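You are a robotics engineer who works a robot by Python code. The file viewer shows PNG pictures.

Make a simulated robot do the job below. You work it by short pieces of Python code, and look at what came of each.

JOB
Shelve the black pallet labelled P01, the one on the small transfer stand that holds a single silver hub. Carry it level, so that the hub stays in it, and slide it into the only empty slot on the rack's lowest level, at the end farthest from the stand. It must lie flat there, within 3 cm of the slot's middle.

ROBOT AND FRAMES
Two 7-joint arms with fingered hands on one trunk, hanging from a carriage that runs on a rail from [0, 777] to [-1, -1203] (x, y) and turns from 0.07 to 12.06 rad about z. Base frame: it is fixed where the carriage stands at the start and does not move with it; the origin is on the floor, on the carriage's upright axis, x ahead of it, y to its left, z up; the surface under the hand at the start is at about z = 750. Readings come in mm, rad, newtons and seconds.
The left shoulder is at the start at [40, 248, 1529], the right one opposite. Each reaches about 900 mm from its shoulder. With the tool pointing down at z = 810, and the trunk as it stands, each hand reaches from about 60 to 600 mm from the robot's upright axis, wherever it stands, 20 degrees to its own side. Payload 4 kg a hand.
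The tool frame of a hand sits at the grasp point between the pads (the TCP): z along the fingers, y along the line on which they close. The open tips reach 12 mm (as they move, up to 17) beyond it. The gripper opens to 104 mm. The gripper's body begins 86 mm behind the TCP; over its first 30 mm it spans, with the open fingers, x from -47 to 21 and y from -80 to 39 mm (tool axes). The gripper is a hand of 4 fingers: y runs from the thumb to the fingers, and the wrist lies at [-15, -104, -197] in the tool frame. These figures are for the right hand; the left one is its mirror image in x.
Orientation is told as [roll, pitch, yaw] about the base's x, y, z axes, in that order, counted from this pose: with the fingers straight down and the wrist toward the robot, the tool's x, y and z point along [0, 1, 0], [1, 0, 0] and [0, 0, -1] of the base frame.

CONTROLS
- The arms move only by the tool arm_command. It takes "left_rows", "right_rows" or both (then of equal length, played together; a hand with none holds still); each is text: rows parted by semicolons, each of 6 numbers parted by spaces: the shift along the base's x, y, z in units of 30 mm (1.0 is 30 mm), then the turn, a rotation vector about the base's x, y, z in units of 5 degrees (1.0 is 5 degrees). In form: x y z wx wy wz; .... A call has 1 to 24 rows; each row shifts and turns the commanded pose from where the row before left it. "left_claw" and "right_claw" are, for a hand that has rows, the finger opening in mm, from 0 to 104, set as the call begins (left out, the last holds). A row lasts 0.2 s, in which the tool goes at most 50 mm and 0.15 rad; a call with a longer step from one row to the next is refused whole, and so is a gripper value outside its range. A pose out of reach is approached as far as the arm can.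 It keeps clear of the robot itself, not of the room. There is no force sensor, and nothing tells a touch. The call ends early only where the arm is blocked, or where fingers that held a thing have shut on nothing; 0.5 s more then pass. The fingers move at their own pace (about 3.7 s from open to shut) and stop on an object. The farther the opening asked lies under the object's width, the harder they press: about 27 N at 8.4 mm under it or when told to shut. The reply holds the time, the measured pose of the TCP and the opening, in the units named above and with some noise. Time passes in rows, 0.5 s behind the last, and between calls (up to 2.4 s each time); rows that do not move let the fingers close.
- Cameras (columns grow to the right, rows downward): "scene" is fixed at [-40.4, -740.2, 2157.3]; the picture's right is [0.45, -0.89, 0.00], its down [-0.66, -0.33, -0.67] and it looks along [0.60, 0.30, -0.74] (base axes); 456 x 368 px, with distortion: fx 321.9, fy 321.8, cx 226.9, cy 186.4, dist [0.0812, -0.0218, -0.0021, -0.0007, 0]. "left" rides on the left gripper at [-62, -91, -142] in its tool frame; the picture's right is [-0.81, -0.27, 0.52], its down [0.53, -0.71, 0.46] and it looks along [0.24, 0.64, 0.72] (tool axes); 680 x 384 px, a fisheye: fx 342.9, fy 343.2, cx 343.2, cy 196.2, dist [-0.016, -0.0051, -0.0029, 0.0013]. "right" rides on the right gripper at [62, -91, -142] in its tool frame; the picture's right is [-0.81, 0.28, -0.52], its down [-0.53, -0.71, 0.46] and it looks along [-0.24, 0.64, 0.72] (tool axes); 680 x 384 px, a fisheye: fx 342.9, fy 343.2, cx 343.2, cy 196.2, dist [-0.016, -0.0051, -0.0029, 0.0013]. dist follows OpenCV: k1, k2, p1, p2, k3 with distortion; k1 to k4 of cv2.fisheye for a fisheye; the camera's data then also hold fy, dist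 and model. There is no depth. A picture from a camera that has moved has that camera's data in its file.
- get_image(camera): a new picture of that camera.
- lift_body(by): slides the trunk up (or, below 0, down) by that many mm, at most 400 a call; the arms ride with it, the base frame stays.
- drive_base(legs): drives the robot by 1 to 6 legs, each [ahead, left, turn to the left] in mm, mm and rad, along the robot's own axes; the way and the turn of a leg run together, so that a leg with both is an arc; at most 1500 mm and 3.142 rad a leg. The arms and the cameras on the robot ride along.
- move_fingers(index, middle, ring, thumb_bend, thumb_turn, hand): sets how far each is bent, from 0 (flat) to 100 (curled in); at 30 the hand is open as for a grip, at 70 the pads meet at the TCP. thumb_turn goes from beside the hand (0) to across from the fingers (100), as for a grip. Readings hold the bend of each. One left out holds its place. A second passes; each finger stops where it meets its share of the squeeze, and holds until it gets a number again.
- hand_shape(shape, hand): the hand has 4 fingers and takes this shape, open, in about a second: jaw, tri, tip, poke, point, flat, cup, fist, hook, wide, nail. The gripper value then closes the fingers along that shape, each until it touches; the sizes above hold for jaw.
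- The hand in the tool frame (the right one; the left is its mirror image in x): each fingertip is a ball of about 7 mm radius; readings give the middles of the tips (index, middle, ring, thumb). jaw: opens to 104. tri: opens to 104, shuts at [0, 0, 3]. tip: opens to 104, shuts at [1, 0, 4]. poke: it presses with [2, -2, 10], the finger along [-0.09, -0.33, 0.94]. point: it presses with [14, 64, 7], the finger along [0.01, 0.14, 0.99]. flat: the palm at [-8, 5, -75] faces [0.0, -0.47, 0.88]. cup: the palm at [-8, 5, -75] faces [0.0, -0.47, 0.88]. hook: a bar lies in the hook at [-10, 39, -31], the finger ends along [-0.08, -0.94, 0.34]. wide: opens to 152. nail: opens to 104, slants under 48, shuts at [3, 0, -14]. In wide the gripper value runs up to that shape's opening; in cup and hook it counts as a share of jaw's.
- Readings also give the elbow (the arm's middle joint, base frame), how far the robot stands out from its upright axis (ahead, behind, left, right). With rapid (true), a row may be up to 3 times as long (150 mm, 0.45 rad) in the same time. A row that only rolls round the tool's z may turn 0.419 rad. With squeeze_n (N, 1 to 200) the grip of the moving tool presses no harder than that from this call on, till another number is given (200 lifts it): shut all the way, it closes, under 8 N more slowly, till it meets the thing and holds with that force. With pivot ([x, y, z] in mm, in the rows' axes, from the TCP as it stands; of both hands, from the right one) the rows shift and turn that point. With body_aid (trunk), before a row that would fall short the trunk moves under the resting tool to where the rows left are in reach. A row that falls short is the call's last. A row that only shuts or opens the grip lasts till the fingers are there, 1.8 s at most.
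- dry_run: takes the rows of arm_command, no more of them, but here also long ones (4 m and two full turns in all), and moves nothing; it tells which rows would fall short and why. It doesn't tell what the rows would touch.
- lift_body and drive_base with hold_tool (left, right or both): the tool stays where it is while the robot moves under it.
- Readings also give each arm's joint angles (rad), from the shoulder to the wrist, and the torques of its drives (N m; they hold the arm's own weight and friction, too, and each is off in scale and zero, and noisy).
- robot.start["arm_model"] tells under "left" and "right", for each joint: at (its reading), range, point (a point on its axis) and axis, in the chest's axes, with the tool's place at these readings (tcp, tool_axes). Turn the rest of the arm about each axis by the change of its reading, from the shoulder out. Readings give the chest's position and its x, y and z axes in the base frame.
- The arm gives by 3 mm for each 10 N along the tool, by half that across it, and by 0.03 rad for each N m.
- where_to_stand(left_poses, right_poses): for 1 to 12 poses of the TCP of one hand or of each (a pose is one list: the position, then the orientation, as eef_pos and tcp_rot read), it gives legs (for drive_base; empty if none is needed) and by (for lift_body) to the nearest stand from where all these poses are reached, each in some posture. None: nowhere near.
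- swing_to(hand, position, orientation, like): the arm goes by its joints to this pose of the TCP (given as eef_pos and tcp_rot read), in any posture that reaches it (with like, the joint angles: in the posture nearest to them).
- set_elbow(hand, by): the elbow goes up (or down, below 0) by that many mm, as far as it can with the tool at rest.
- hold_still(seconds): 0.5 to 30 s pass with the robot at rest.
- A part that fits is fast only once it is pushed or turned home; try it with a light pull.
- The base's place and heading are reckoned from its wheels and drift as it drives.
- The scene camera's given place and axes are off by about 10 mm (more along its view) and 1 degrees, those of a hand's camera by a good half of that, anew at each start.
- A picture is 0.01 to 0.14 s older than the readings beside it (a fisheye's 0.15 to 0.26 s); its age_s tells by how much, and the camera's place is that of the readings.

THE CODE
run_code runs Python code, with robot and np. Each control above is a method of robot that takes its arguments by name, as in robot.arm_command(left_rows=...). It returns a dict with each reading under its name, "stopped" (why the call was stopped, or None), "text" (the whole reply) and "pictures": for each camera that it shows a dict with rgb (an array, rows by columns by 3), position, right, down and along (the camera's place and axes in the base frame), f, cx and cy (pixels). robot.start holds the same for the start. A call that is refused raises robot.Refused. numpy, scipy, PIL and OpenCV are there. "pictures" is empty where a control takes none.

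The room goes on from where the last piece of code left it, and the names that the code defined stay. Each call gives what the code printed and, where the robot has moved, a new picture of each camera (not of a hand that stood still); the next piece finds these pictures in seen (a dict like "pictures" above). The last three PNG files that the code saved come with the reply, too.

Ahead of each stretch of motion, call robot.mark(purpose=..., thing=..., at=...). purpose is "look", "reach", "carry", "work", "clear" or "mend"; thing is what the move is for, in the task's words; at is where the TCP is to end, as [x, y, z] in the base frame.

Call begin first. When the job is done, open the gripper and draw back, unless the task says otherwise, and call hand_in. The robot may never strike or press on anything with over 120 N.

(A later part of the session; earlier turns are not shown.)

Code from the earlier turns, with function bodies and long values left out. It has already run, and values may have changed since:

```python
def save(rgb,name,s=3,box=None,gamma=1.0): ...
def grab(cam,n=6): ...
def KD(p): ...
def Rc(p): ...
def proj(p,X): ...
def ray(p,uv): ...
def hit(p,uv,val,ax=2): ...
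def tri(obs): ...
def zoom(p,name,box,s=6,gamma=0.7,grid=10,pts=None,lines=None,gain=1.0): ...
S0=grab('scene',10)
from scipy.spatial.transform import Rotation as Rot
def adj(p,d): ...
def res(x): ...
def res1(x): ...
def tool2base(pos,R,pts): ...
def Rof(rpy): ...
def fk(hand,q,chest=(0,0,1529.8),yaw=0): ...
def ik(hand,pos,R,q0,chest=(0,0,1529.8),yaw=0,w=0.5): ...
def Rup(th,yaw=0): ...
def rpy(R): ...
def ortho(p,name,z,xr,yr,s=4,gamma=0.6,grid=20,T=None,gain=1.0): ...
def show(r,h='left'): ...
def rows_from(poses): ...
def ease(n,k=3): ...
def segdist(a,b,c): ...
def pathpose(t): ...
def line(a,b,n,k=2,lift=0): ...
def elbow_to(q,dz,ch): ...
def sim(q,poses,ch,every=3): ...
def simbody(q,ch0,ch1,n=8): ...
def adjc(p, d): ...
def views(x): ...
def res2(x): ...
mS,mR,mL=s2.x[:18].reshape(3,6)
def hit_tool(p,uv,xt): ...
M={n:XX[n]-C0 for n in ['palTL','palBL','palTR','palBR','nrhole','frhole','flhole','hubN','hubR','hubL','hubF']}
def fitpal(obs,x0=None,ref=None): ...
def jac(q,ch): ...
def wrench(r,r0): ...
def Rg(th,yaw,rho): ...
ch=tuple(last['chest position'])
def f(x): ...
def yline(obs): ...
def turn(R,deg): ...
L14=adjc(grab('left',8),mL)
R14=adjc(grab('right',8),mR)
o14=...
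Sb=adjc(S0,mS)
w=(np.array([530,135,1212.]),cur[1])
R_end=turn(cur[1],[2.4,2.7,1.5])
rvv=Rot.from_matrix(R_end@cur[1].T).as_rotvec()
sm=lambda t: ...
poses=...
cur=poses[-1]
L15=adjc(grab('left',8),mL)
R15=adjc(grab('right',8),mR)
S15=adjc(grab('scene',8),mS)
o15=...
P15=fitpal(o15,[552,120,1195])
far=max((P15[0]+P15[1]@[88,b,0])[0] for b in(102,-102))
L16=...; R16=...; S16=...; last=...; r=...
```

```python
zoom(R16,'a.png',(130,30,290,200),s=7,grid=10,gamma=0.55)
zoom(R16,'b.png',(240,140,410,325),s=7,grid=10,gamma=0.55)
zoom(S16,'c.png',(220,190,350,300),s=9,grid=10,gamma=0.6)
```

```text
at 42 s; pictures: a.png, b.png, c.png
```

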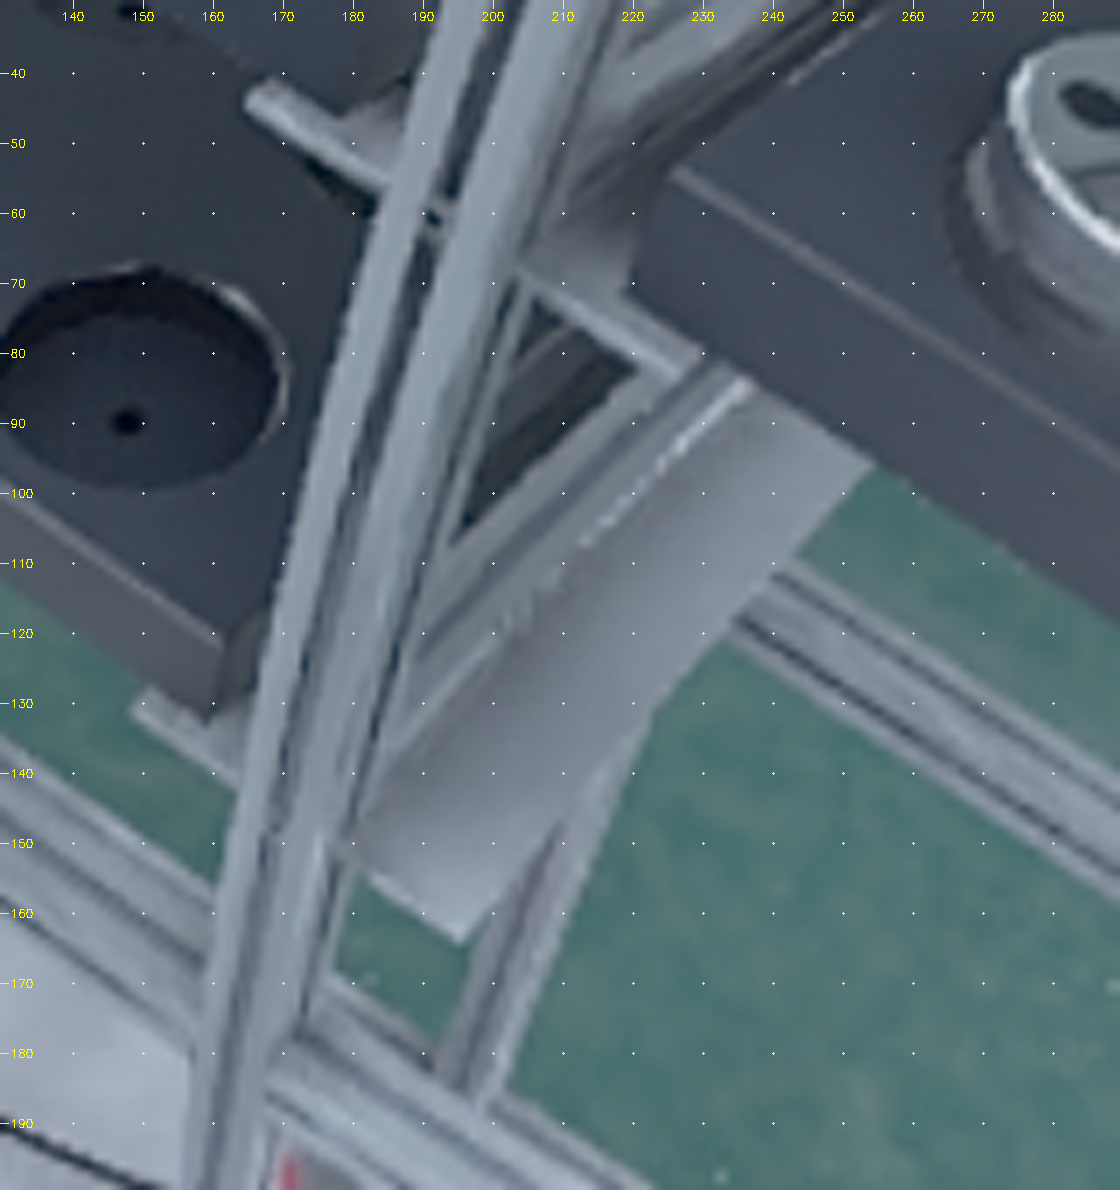

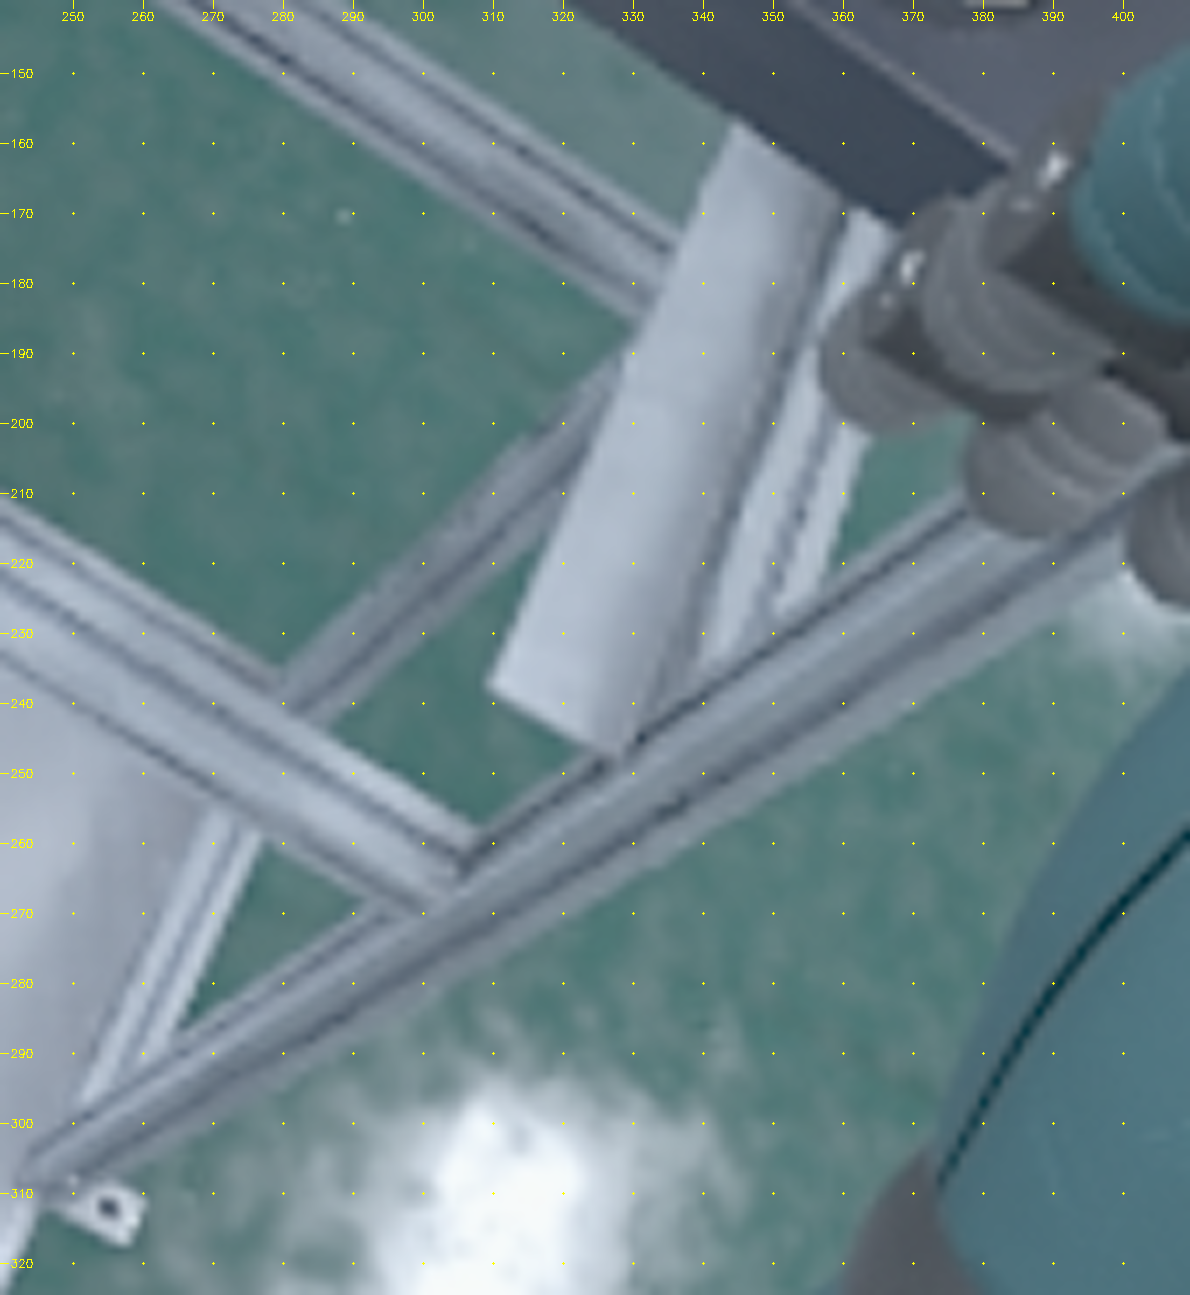

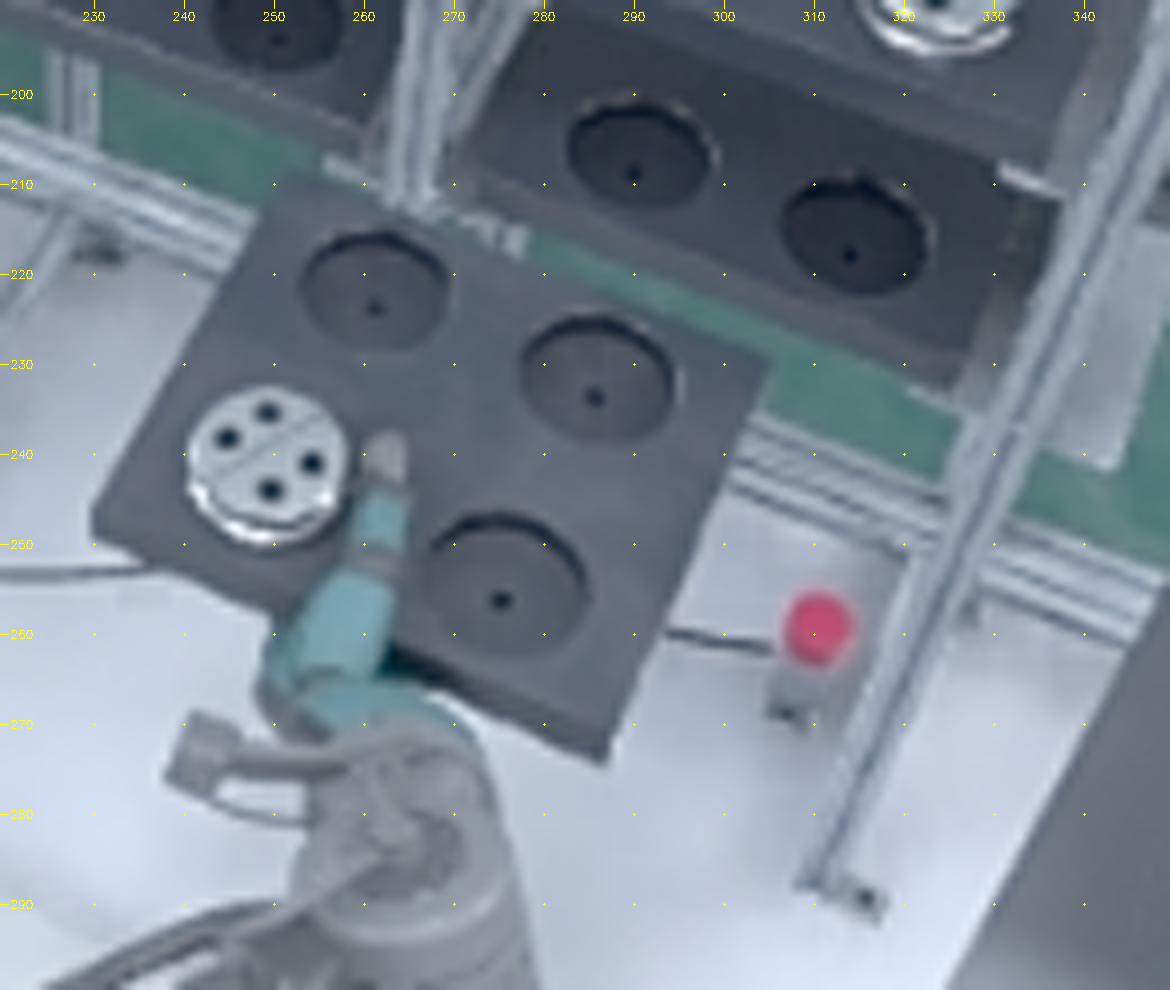

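```python
prs={'foot3':((263,265.8),(82.3,195.7),749.3),'foot4':((315.8,289.4),(162.7,255.5),749.3),'foot5':((376,316.7),(255,312),749.3),
'railL':((343.7,241.8),(195.3,164.3),1168),'railR':((398,263),(309,237.8),1168),'rail3R':((320.5,233),(148,131.5),1168),'h3L':((290,208.8),(105,59.7),1183.5),'h3R':((314,217.8),(147.7,89.8),1183.5)}
for n,(a,b,z) in prs.items(): print(n,hit(Sb,a,z).round(1),hit(R16,b,z).round(1),tri([(Sb,a),(R16,b)]))
print('L16 foot2',hit(L16,(348,42),749.3))
print('rail L outer',hit(R16,(178,150),1173),'rail R outer',hit(R16,(328,247),1173),'inner far',hit(R16,(254,96.5),1173),hit(R16,(344.5,157),1173))
print('bar',hit(R16,(240,210.5),702,0),hit(R16,(240,234),682,0),hit(Sb,(349,253.5),702,0))
print('upper pallet',hit(R16,(219,71),690,0),hit(R16,(368,172),690,0),hit(R16,(225,53.5),690,0))
oS=[(S16,n,u) for n,u in dict(flhole=(261.2,223.6),frhole=(285.7,233.7),nrhole=(275.3,256.2),hubN=(249.7,244),hubR=(254.3,241),hubL=(244.9,238.2),hubF=(249.4,235.4),palBR=(287,274.8),palBL=(229.7,249.2),farTR=(305.2,229.2)).items()]
oR=[(R16,n,u) for _,n,u in o15[:5]]; oL=[(L16,n,u) for p_,n,u in o15 if p_ is L15]
for n_,ob in (('S',oS),('R',oR),('L',oL),('all',oS+oR+oL)):
    print(n_); Pq=fitpal(ob,[552,-590,1195])
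for n_,ob in (('S',oS),('R',oR),('L',oL)): print(n_,np.mean([hit(p_,u,1193+M[n][2])-M[n] for p_,n,u in ob],0).round(1))
```

```text
foot3 [ 693.8 -556.   749.3] [ 695.3 -550.8  749.3] (array([ 690.8, -556.2,  758.5]), [array([-0.1, -0.4]), array([-0. ,  0.8])])
foot4 [ 694.  -810.1  749.3] [ 694.7 -807.3  749.3] (array([ 692.2, -809. ,  754.5]), [array([-0.2, -0.3]), array([0.2, 0.5])])
foot5 [  693.5 -1064.4   749.3] [  693.  -1064.3   749.3] (array([  692.4, -1063.9,   751.4]), [array([-0., -0.]), array([0., 0.])])
railL [ 685.9 -827.6 1168. ] [ 687.5 -825.4 1168. ] (array([ 682.6, -826.9, 1174. ]), [array([ 0. , -0.3]), array([-0.2,  0.7])])
railR [  684.8 -1002.2  1168. ] [  687.3 -1001.9  1168. ] (array([  704.2, -1009. ,  1141.8]), [array([-0., -0.]), array([0., 0.])])
rail3R [ 685.4 -746.3 1168. ] [ 687.5 -745.2 1168. ] (array([ 685.7, -746.1, 1169.2]), [array([ 0. , -0.3]), array([-0.3,  0.7])])
h3L [ 728.5 -615.  1183.5] [ 732.8 -611.8 1183.5] (array([ 728. , -615.3, 1186.8]), [array([ 0.2, -0.4]), array([-0.7,  1. ])])
h3R [ 728.1 -707.  1183.5] [ 732.  -704.3 1183.5] (array([ 726.8, -707.1, 1187.5]), [array([ 0.1, -0.4]), array([-0.6,  0.9])])
L16 foot2 [ 698.078 -302.053  749.3  ]
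rail L outer [ 687.335 -796.262 1173.   ] rail R outer [  687.247 -1029.412  1173.   ] inner far [ 848.189 -827.06  1173.   ] [  850.017 -1001.255  1173.   ]
bar [ 702.    -907.186 1108.826] [ 682.    -925.397 1084.948] [ 702.    -862.561 1091.282]
upper pallet [ 690.    -813.149 1319.811] [ 690.    -989.128 1319.659] [ 690.    -812.12  1341.766]
S
centre [ 555.2 -593.7 1190.5] rot deg [-1.8 -0.5 -0.9] res 1.0
 bottom corners NL NR FL FR [[469.0, -490.0, 1186.0], [466.0, -694.0, 1193.0], [645.0, -493.0, 1188.0], [642.0, -697.0, 1194.0]]
R
centre [ 551.6 -600.9 1198.8] rot deg [-1.9 -4.9 -1.3] res 0.6
 bottom corners NL NR FL FR [[466.0, -497.0, 1188.0], [461.0, -701.0, 1195.0], [642.0, -501.0, 1203.0], [637.0, -705.0, 1210.0]]
L
centre [ 552.9 -593.4 1195.6] rot deg [-1.9 -0.4 -2.1] res 1.0
 bottom corners NL NR FL FR [[469.0, -488.0, 1192.0], [461.0, -692.0, 1198.0], [645.0, -495.0, 1193.0], [637.0, -698.0, 1200.0]]
all
centre [ 553.2 -593.6 1195.9] rot deg [-1.3 -1.2 -1.1] res 3.0
 bottom corners NL NR FL FR [[467.0, -490.0, 1192.0], [463.0, -694.0, 1196.0], [643.0, -493.0, 1196.0], [639.0, -697.0, 1200.0]]
S [ 553.3 -593.3 1193. ]
R [ 556.8 -591.7 1193. ]
L [ 555.9 -590.7 1193. ]
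at 42 s; pictures: none, as the robot has not moved
```

```python
for uv in [(530,370),(440,370),(480,330),(640,180),(600,100),(670,20)]:
    d=ray(R16,uv); print(uv,d.round(2),hit(R16,uv,0).round() if d[2]<-0.05 else '', hit(R16,uv,-1550,1).round())
zoom(R16,'a.png',(340,0,680,384),s=3,grid=20,gamma=0.55)
zoom(S16,'b.png',(0,235,140,368),s=8,grid=10,gamma=0.6)
```

```text
(530, 370) [ 0.28 -0.83 -0.48] [ 1362. -3569.     0.] [  670. -1550.  1164.]
(440, 370) [ 0.28 -0.68 -0.68] [ 1073. -2427.    -0.] [  713. -1550.   884.]
(480, 330) [ 0.39 -0.71 -0.58] [ 1487. -2781.     0.] [  806. -1550.  1007.]
(640, 180) [ 0.66 -0.75 -0.04]  [ 1013. -1550.  1506.]
(600, 100) [ 0.82 -0.58 -0.03]  [ 1363. -1550.  1509.]
(670, 20) [ 0.81 -0.52  0.29]  [ 1461. -1550.  1905.]
at 42 s; pictures: a.png, b.png
```

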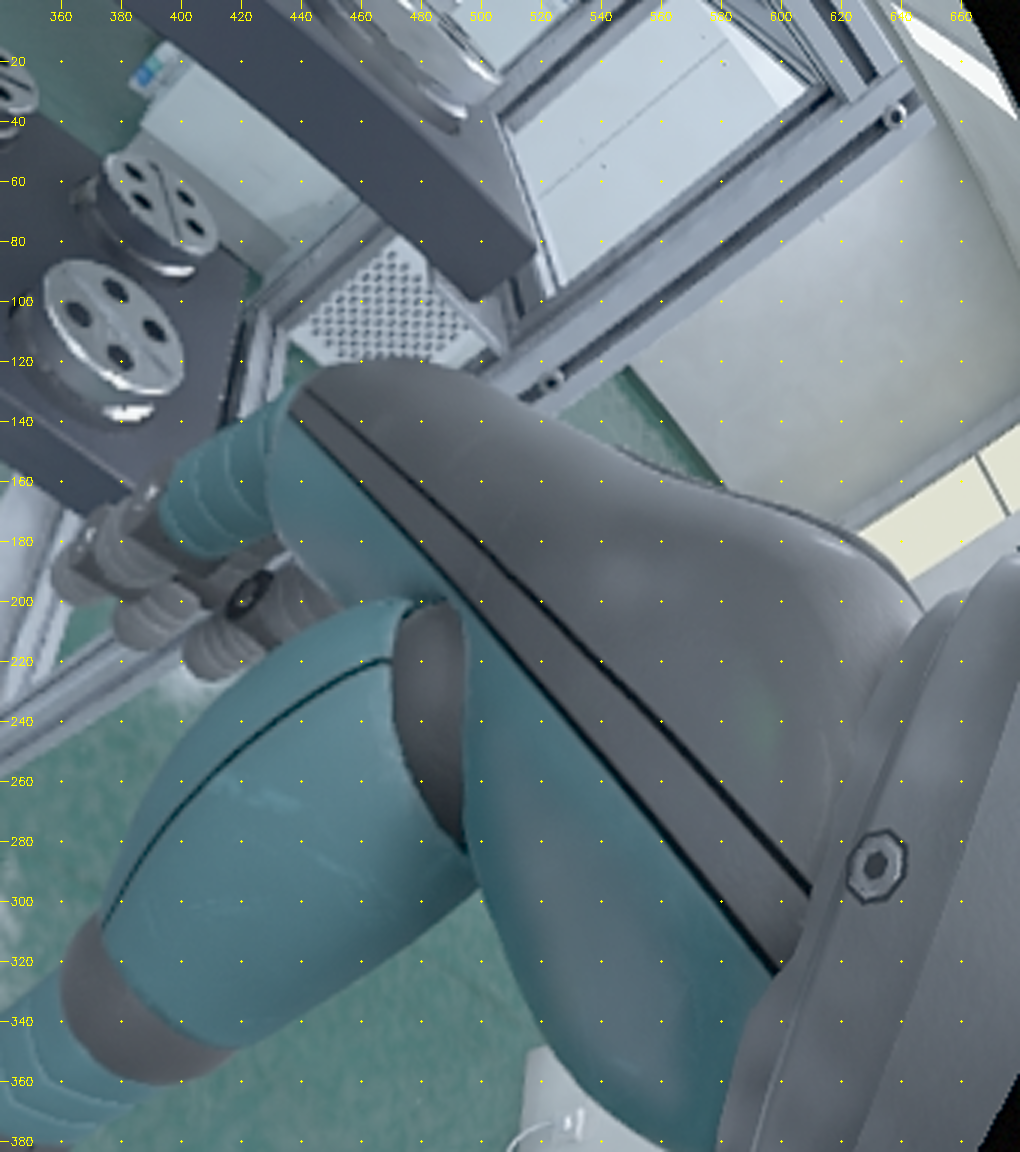

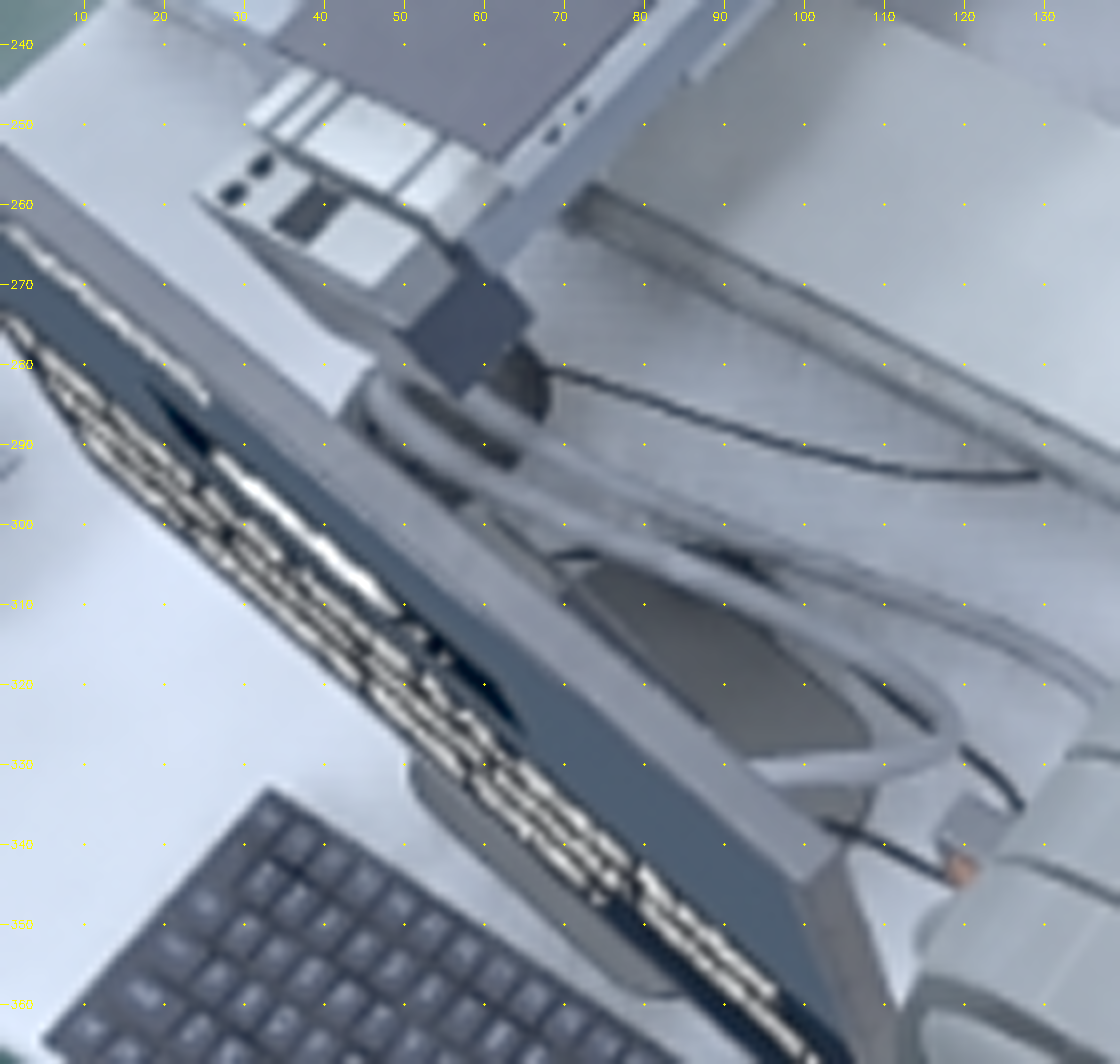

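```python
r=robot.drive_base(legs=[[0,-317,0]]); show(r); last=r; r17=r
L17=adjc(grab('left',8),mL);R17=adjc(grab('right',8),mR);S17=adjc(grab('scene',8),mS)
zoom(L17,'a.png',(200,0,680,384),s=3,grid=20,gamma=0.55)
zoom(R17,'b.png',(0,10,190,200),s=6,grid=10,gamma=0.55)
zoom(S17,'c.png',(290,200,430,330),s=8,grid=10,gamma=0.6)
```

```text
t 44.0 stopped None
  eef_pos [529.1, -890.6, 1207.9]
  tcp_rot [-1.91, 1.235, 1.462]
  opening 23.9
  bend [55.0, 59.0, 68.0, 66.0, 100.0]
  fingertips [[-5.2, 24.1, 5.5], [11.8, 18.3, 7.8], [28.2, 11.1, -1.0], [-2.0, -14.8, 4.2]]
  joint angles [-0.056, 0.422, -0.585, 1.82, -0.714, -1.112, -2.154]
  joint torques [13.37, 1.35, 5.2, 12.78, -3.16, 0.78, 0.15]
  elbow [48.4, -782.9, 1327.1]
  base [-3.4, -1148.1, -0.008] chest [-1.4, -1145.6, 1628.2] right [534.9, -1280.1, 1399.9]
at 44 s; pictures: scene, right, left, a.png, b.png, c.png
```

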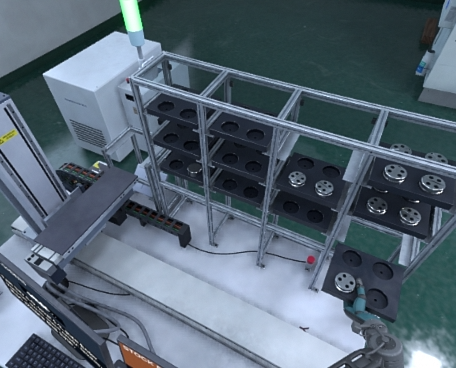

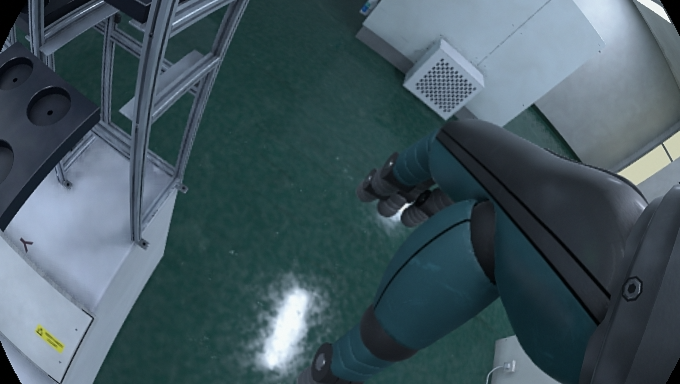

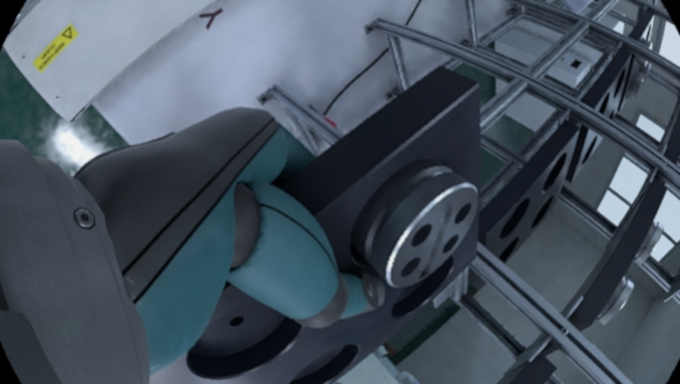

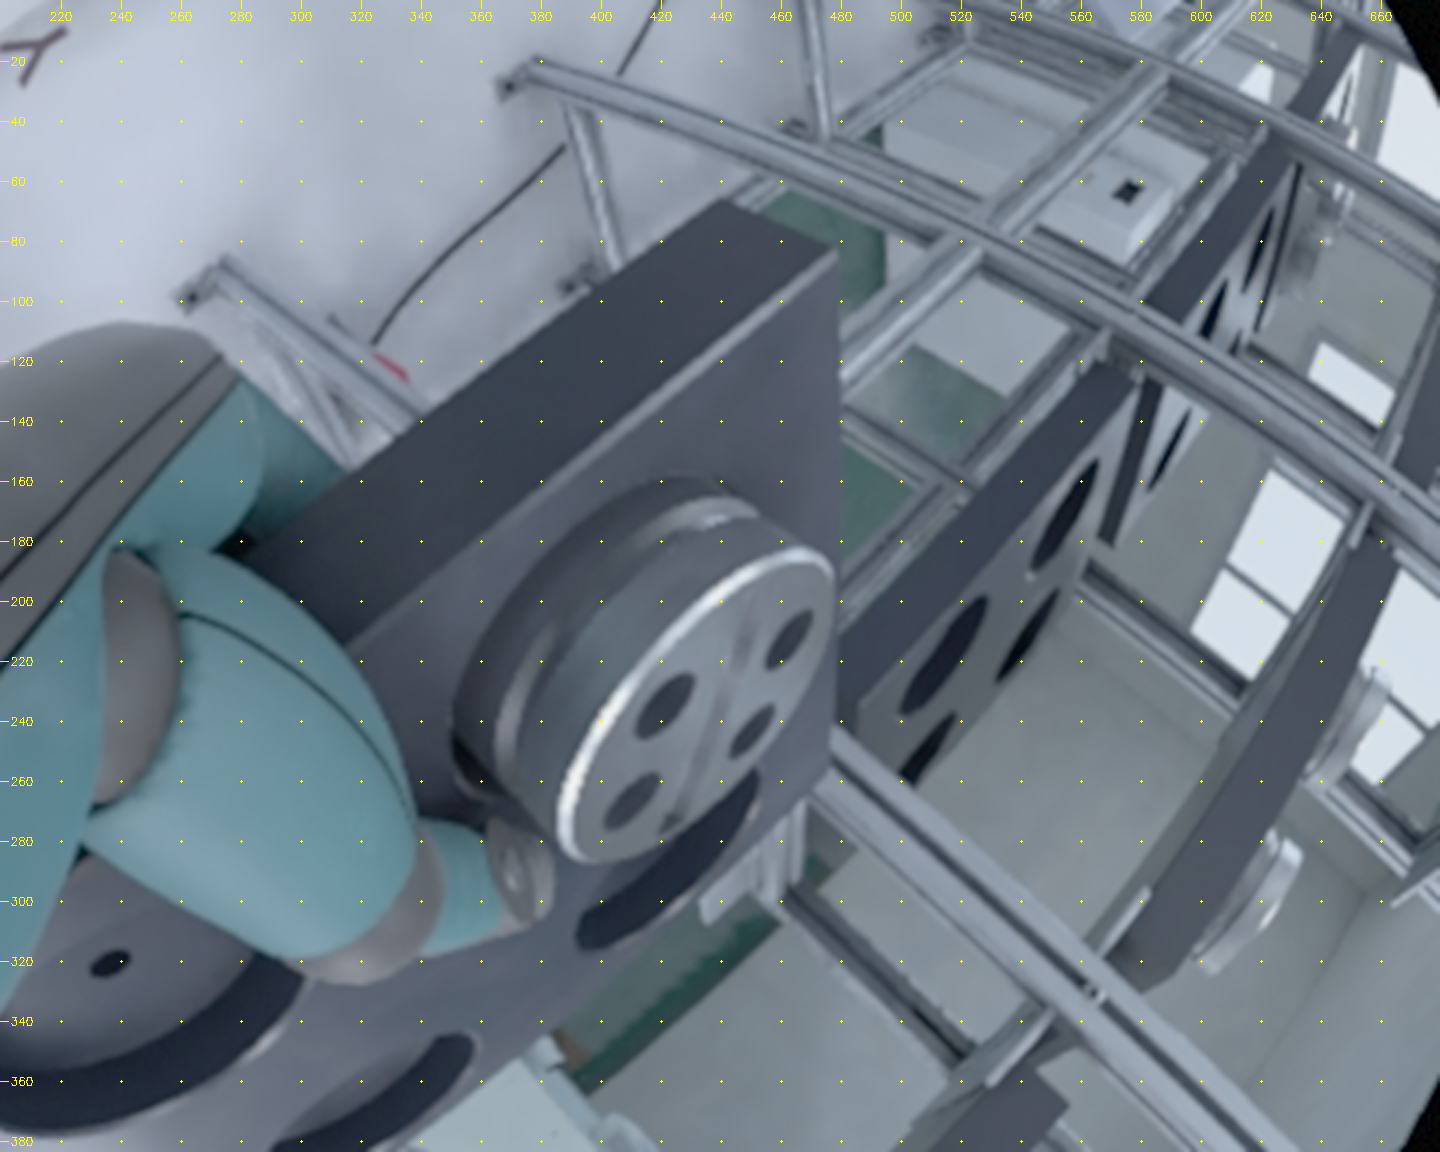

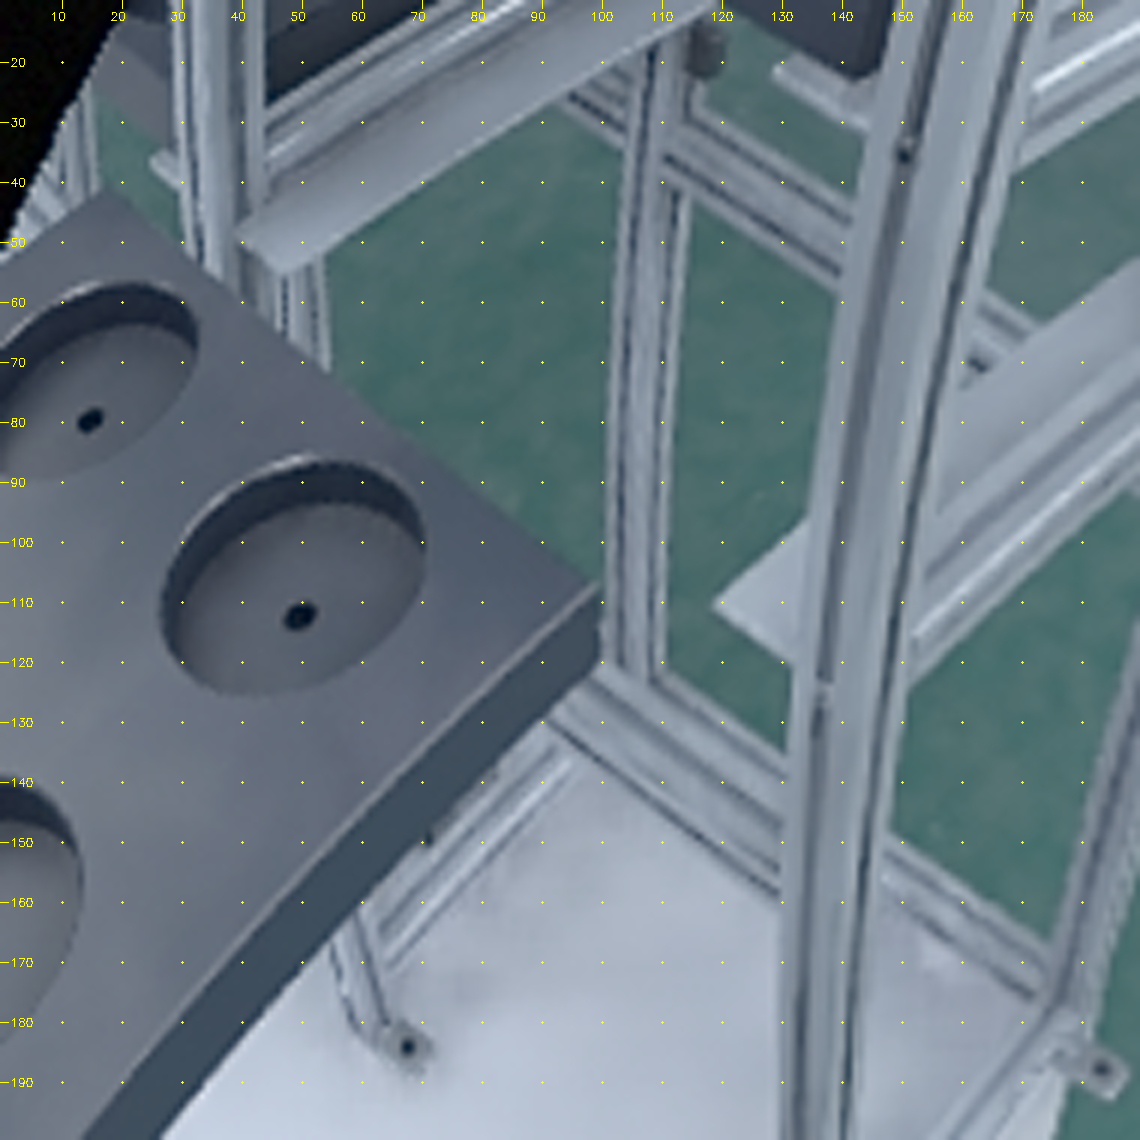

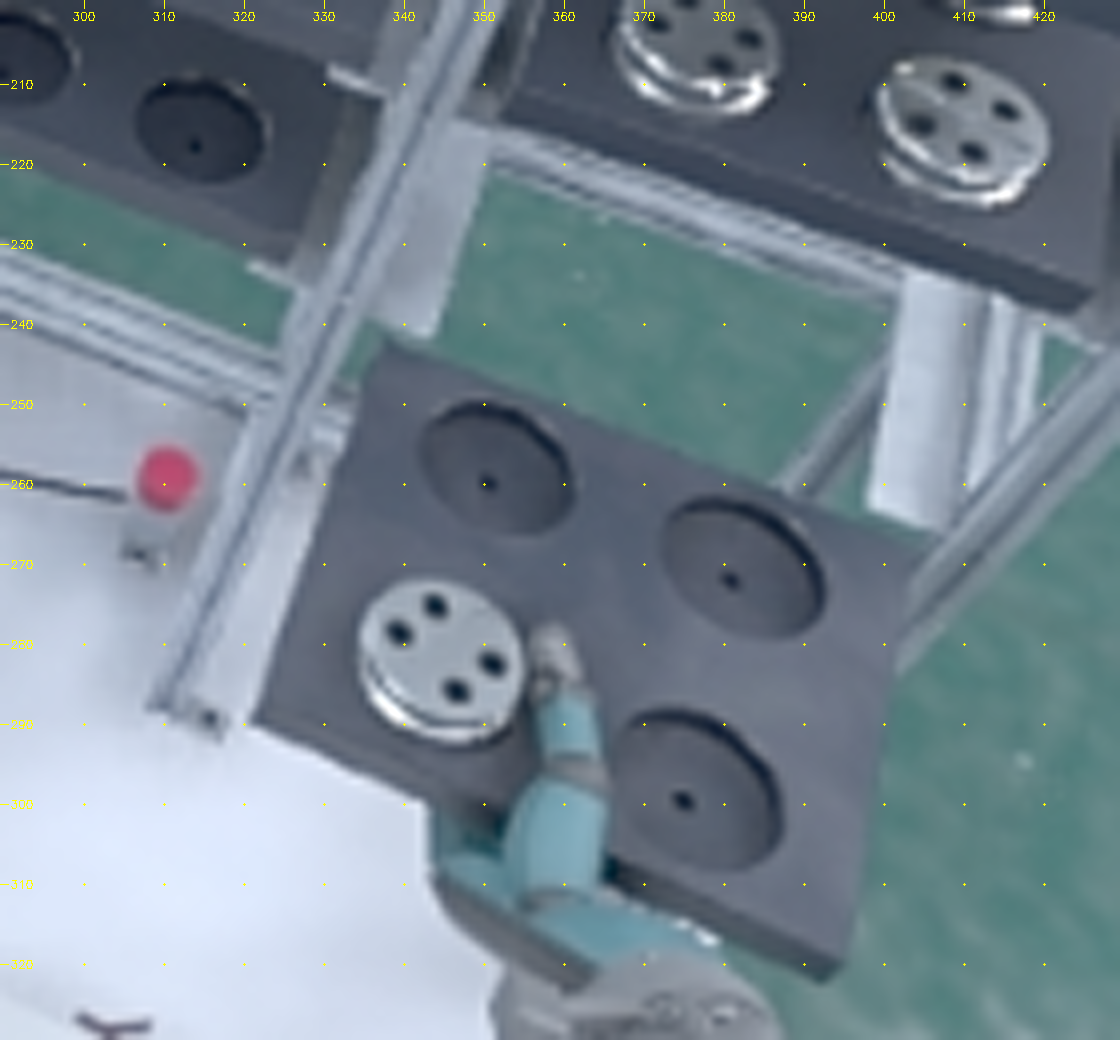

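```python
print('railL',tri([(Sb,(343.7,241.8)),(R16,(195.3,164.3)),(R17,(47,55.5))]),hit(R17,(47,55.5),1168))
print('railR',tri([(Sb,(398,263)),(R16,(309,237.8)),(R17,(118,110.3))]),hit(R17,(118,110.3),1168))
print('foot4',hit(R17,(67.7,184.2),749.3),hit(L17,(263.5,99),749.3))
oS=[(S17,n,u) for n,u in dict(flhole=(350.6,260),frhole=(380.9,272),nrhole=(374.9,299.6),hubN=(346.6,285.8),hubR=(351.1,282.5),hubL=(339.5,278.6),hubF=(343.9,275.3),palBR=(392.5,322.5),palBL=(320.5,290),farTR=(405.5,268),farTL=(337.5,242)).items()]
oR=[(R17,n,u) for n,u in dict(flhole=(14.8,79.7),frhole=(49.8,112.4),farTR=(99.5,107),farBR=(100,119),farTL=(17.5,40.5)).items()]
oL=[(L17,n,u) for p_,n,u in o15 if p_ is L15]
for n_,ob in (('S',oS),('L',oL),('SR',oS+oR),('all',oS+oR+oL)):
    print(n_); P17=fitpal(ob,[552,-905,1195])
for n_,ob in (('S',oS),('R',oR),('L',oL)): print(n_,np.mean([hit(p_,u,1193+M[n][2])-M[n] for p_,n,u in ob],0).round(1))
cur=(np.array([528.5,-891,1209.]),cur[1])
Rin=turn(cur[1],[1.3,0.6,1.3]); rvv=Rot.from_matrix(Rin@cur[1].T).as_rotvec()
poses=[(cur[0]+np.array([222*t,-11*sm(6*t),-8*sm((t-.3)/.7)]),Rot.from_rotvec(rvv*sm(4*t)).as_matrix()@cur[1]) for t in ease(18,5)]
print(robot.dry_run(left_rows=rows_from(poses)+'; 0 0 -0.6 0 0 0')['text'])
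ch=tuple(last['chest position']); sim(np.array(last['left_joint angles']),poses,ch,6)
```

```text
railL (array([ 684.7, -826.8, 1169.7]), [array([-0.2, -0.1]), array([0. , 1.3]), array([ 0.4, -0.8])]) [ 684.321 -826.089 1168.   ]
railR (array([  685.5, -1002. ,  1167.8]), [array([-0.1, -0.2]), array([-0.4,  1.1]), array([ 0.5, -0.6])]) [  684.213 -1002.341  1168.   ]
foot4 [ 690.157 -810.81   749.3  ] [ 695.069 -813.895  749.3  ]
S
centre [ 557.3 -906.7 1186.1] rot deg [-2.6 -1.1 -1.6] res 3.1
 bottom corners NL NR FL FR [[472.0, -802.0, 1180.0], [466.0, -1006.0, 1189.0], [648.0, -807.0, 1183.0], [642.0, -1011.0, 1192.0]]
L
centre [ 551.9 -904.7 1195.8] rot deg [-1.9 -0.4 -1.9] res 1.0
 bottom corners NL NR FL FR [[467.0, -800.0, 1192.0], [461.0, -1004.0, 1199.0], [643.0, -806.0, 1193.0], [636.0, -1010.0, 1200.0]]
SR
centre [ 553.9 -905.4 1191.4] rot deg [-1.9 -1.  -1.2] res 3.4
 bottom corners NL NR FL FR [[468.0, -802.0, 1186.0], [464.0, -1005.0, 1193.0], [644.0, -805.0, 1190.0], [640.0, -1009.0, 1196.0]]
all
centre [ 551.4 -904.8 1195.4] rot deg [-1.8 -0.1 -1.4] res 3.9
 bottom corners NL NR FL FR [[466.0, -801.0, 1192.0], [461.0, -1004.0, 1198.0], [642.0, -805.0, 1192.0], [637.0, -1009.0, 1199.0]]
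S [ 552.5 -904.4 1193. ]
R [ 553.5 -906.  1193. ]
L [ 555.  -902.2 1193. ]
every row is in reach
left fingertips at the last pose, as now bent (base frame): [[755.0, -887.0, 1163.0], [761.0, -905.0, 1163.0], [757.0, -924.0, 1163.0], [753.0, -905.0, 1198.0]]
   [ 528. -891. 1209.] [-0.05  0.41 -0.59  1.81 -0.72 -1.11 -2.16] 0.0 [  49. -783. 1323.] mast 1079.0
   [ 588. -902. 1209.] [ 0.12  0.31 -0.6   1.62 -0.7  -1.11 -2.2 ] 0.0 [ 102. -814. 1320.] mast 1099.0
   [ 691. -902. 1204.] [ 0.4   0.19 -0.59  1.21 -0.66 -0.97 -2.19] 0.0 [ 188. -853. 1342.] mast 1128.0
   [ 750. -902. 1201.] [ 0.61  0.09 -0.6   0.85 -0.69 -0.84 -2.12] 0.0 [ 244. -885. 1376.] mast 1156.0
at 44 s; pictures: scene
```

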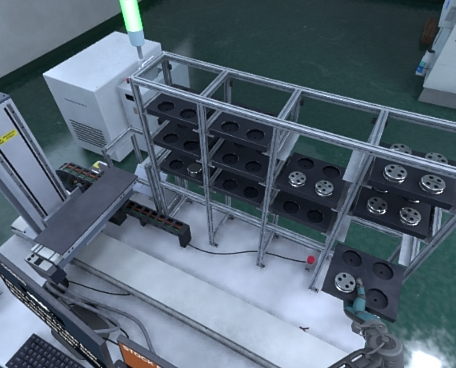

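```python
robot.mark(purpose="carry",thing="pallet P01 into the empty lowest slot",at=[752,-901,1186])
Rin=turn(cur[1],[1.7,0.5,1.4]); rvv=Rot.from_matrix(Rin@cur[1].T).as_rotvec()
poses=[(cur[0]+np.array([222*t,-10*sm(6*t),-9*sm((t-.3)/.7)]),Rot.from_rotvec(rvv*sm(4*t)).as_matrix()@cur[1]) for t in ease(20,5)]
r=robot.arm_command(left_rows=rows_from(poses)); show(r); last=r; cur=poses[-1]; r18=r
L18=adjc(grab('left',8),mL);R18=adjc(grab('right',8),mR);S18=adjc(grab('scene',8),mS)
zoom(L18,'a.png',(200,0,680,384),s=3,grid=20,gamma=0.55)
zoom(R18,'b.png',(0,0,220,170),s=6,grid=10,gamma=0.55)
zoom(S18,'c.png',(310,190,440,300),s=8,grid=10,gamma=0.6)
```

```text
t 48.8 stopped None
  eef_pos [750.2, -900.3, 1199.9]
  tcp_rot [-1.874, 1.203, 1.521]
  opening 23.9
  bend [55.0, 59.0, 68.0, 66.0, 100.0]
  fingertips [[-5.2, 24.1, 5.5], [11.8, 18.3, 7.8], [28.2, 11.1, -1.0], [-2.0, -14.8, 4.2]]
  joint angles [0.616, 0.127, -0.66, 0.862, -0.646, -0.857, -2.096]
  joint torques [26.31, -0.44, 3.37, 11.81, -2.58, 0.43, 0.14]
  elbow [248.1, -877.7, 1379.4]
  base [-3.4, -1148.6, -0.008] chest [-1.6, -1146.1, 1628.3] right [533.7, -1281.1, 1399.4]
at 49 s; pictures: scene, left, a.png, b.png, c.png
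```

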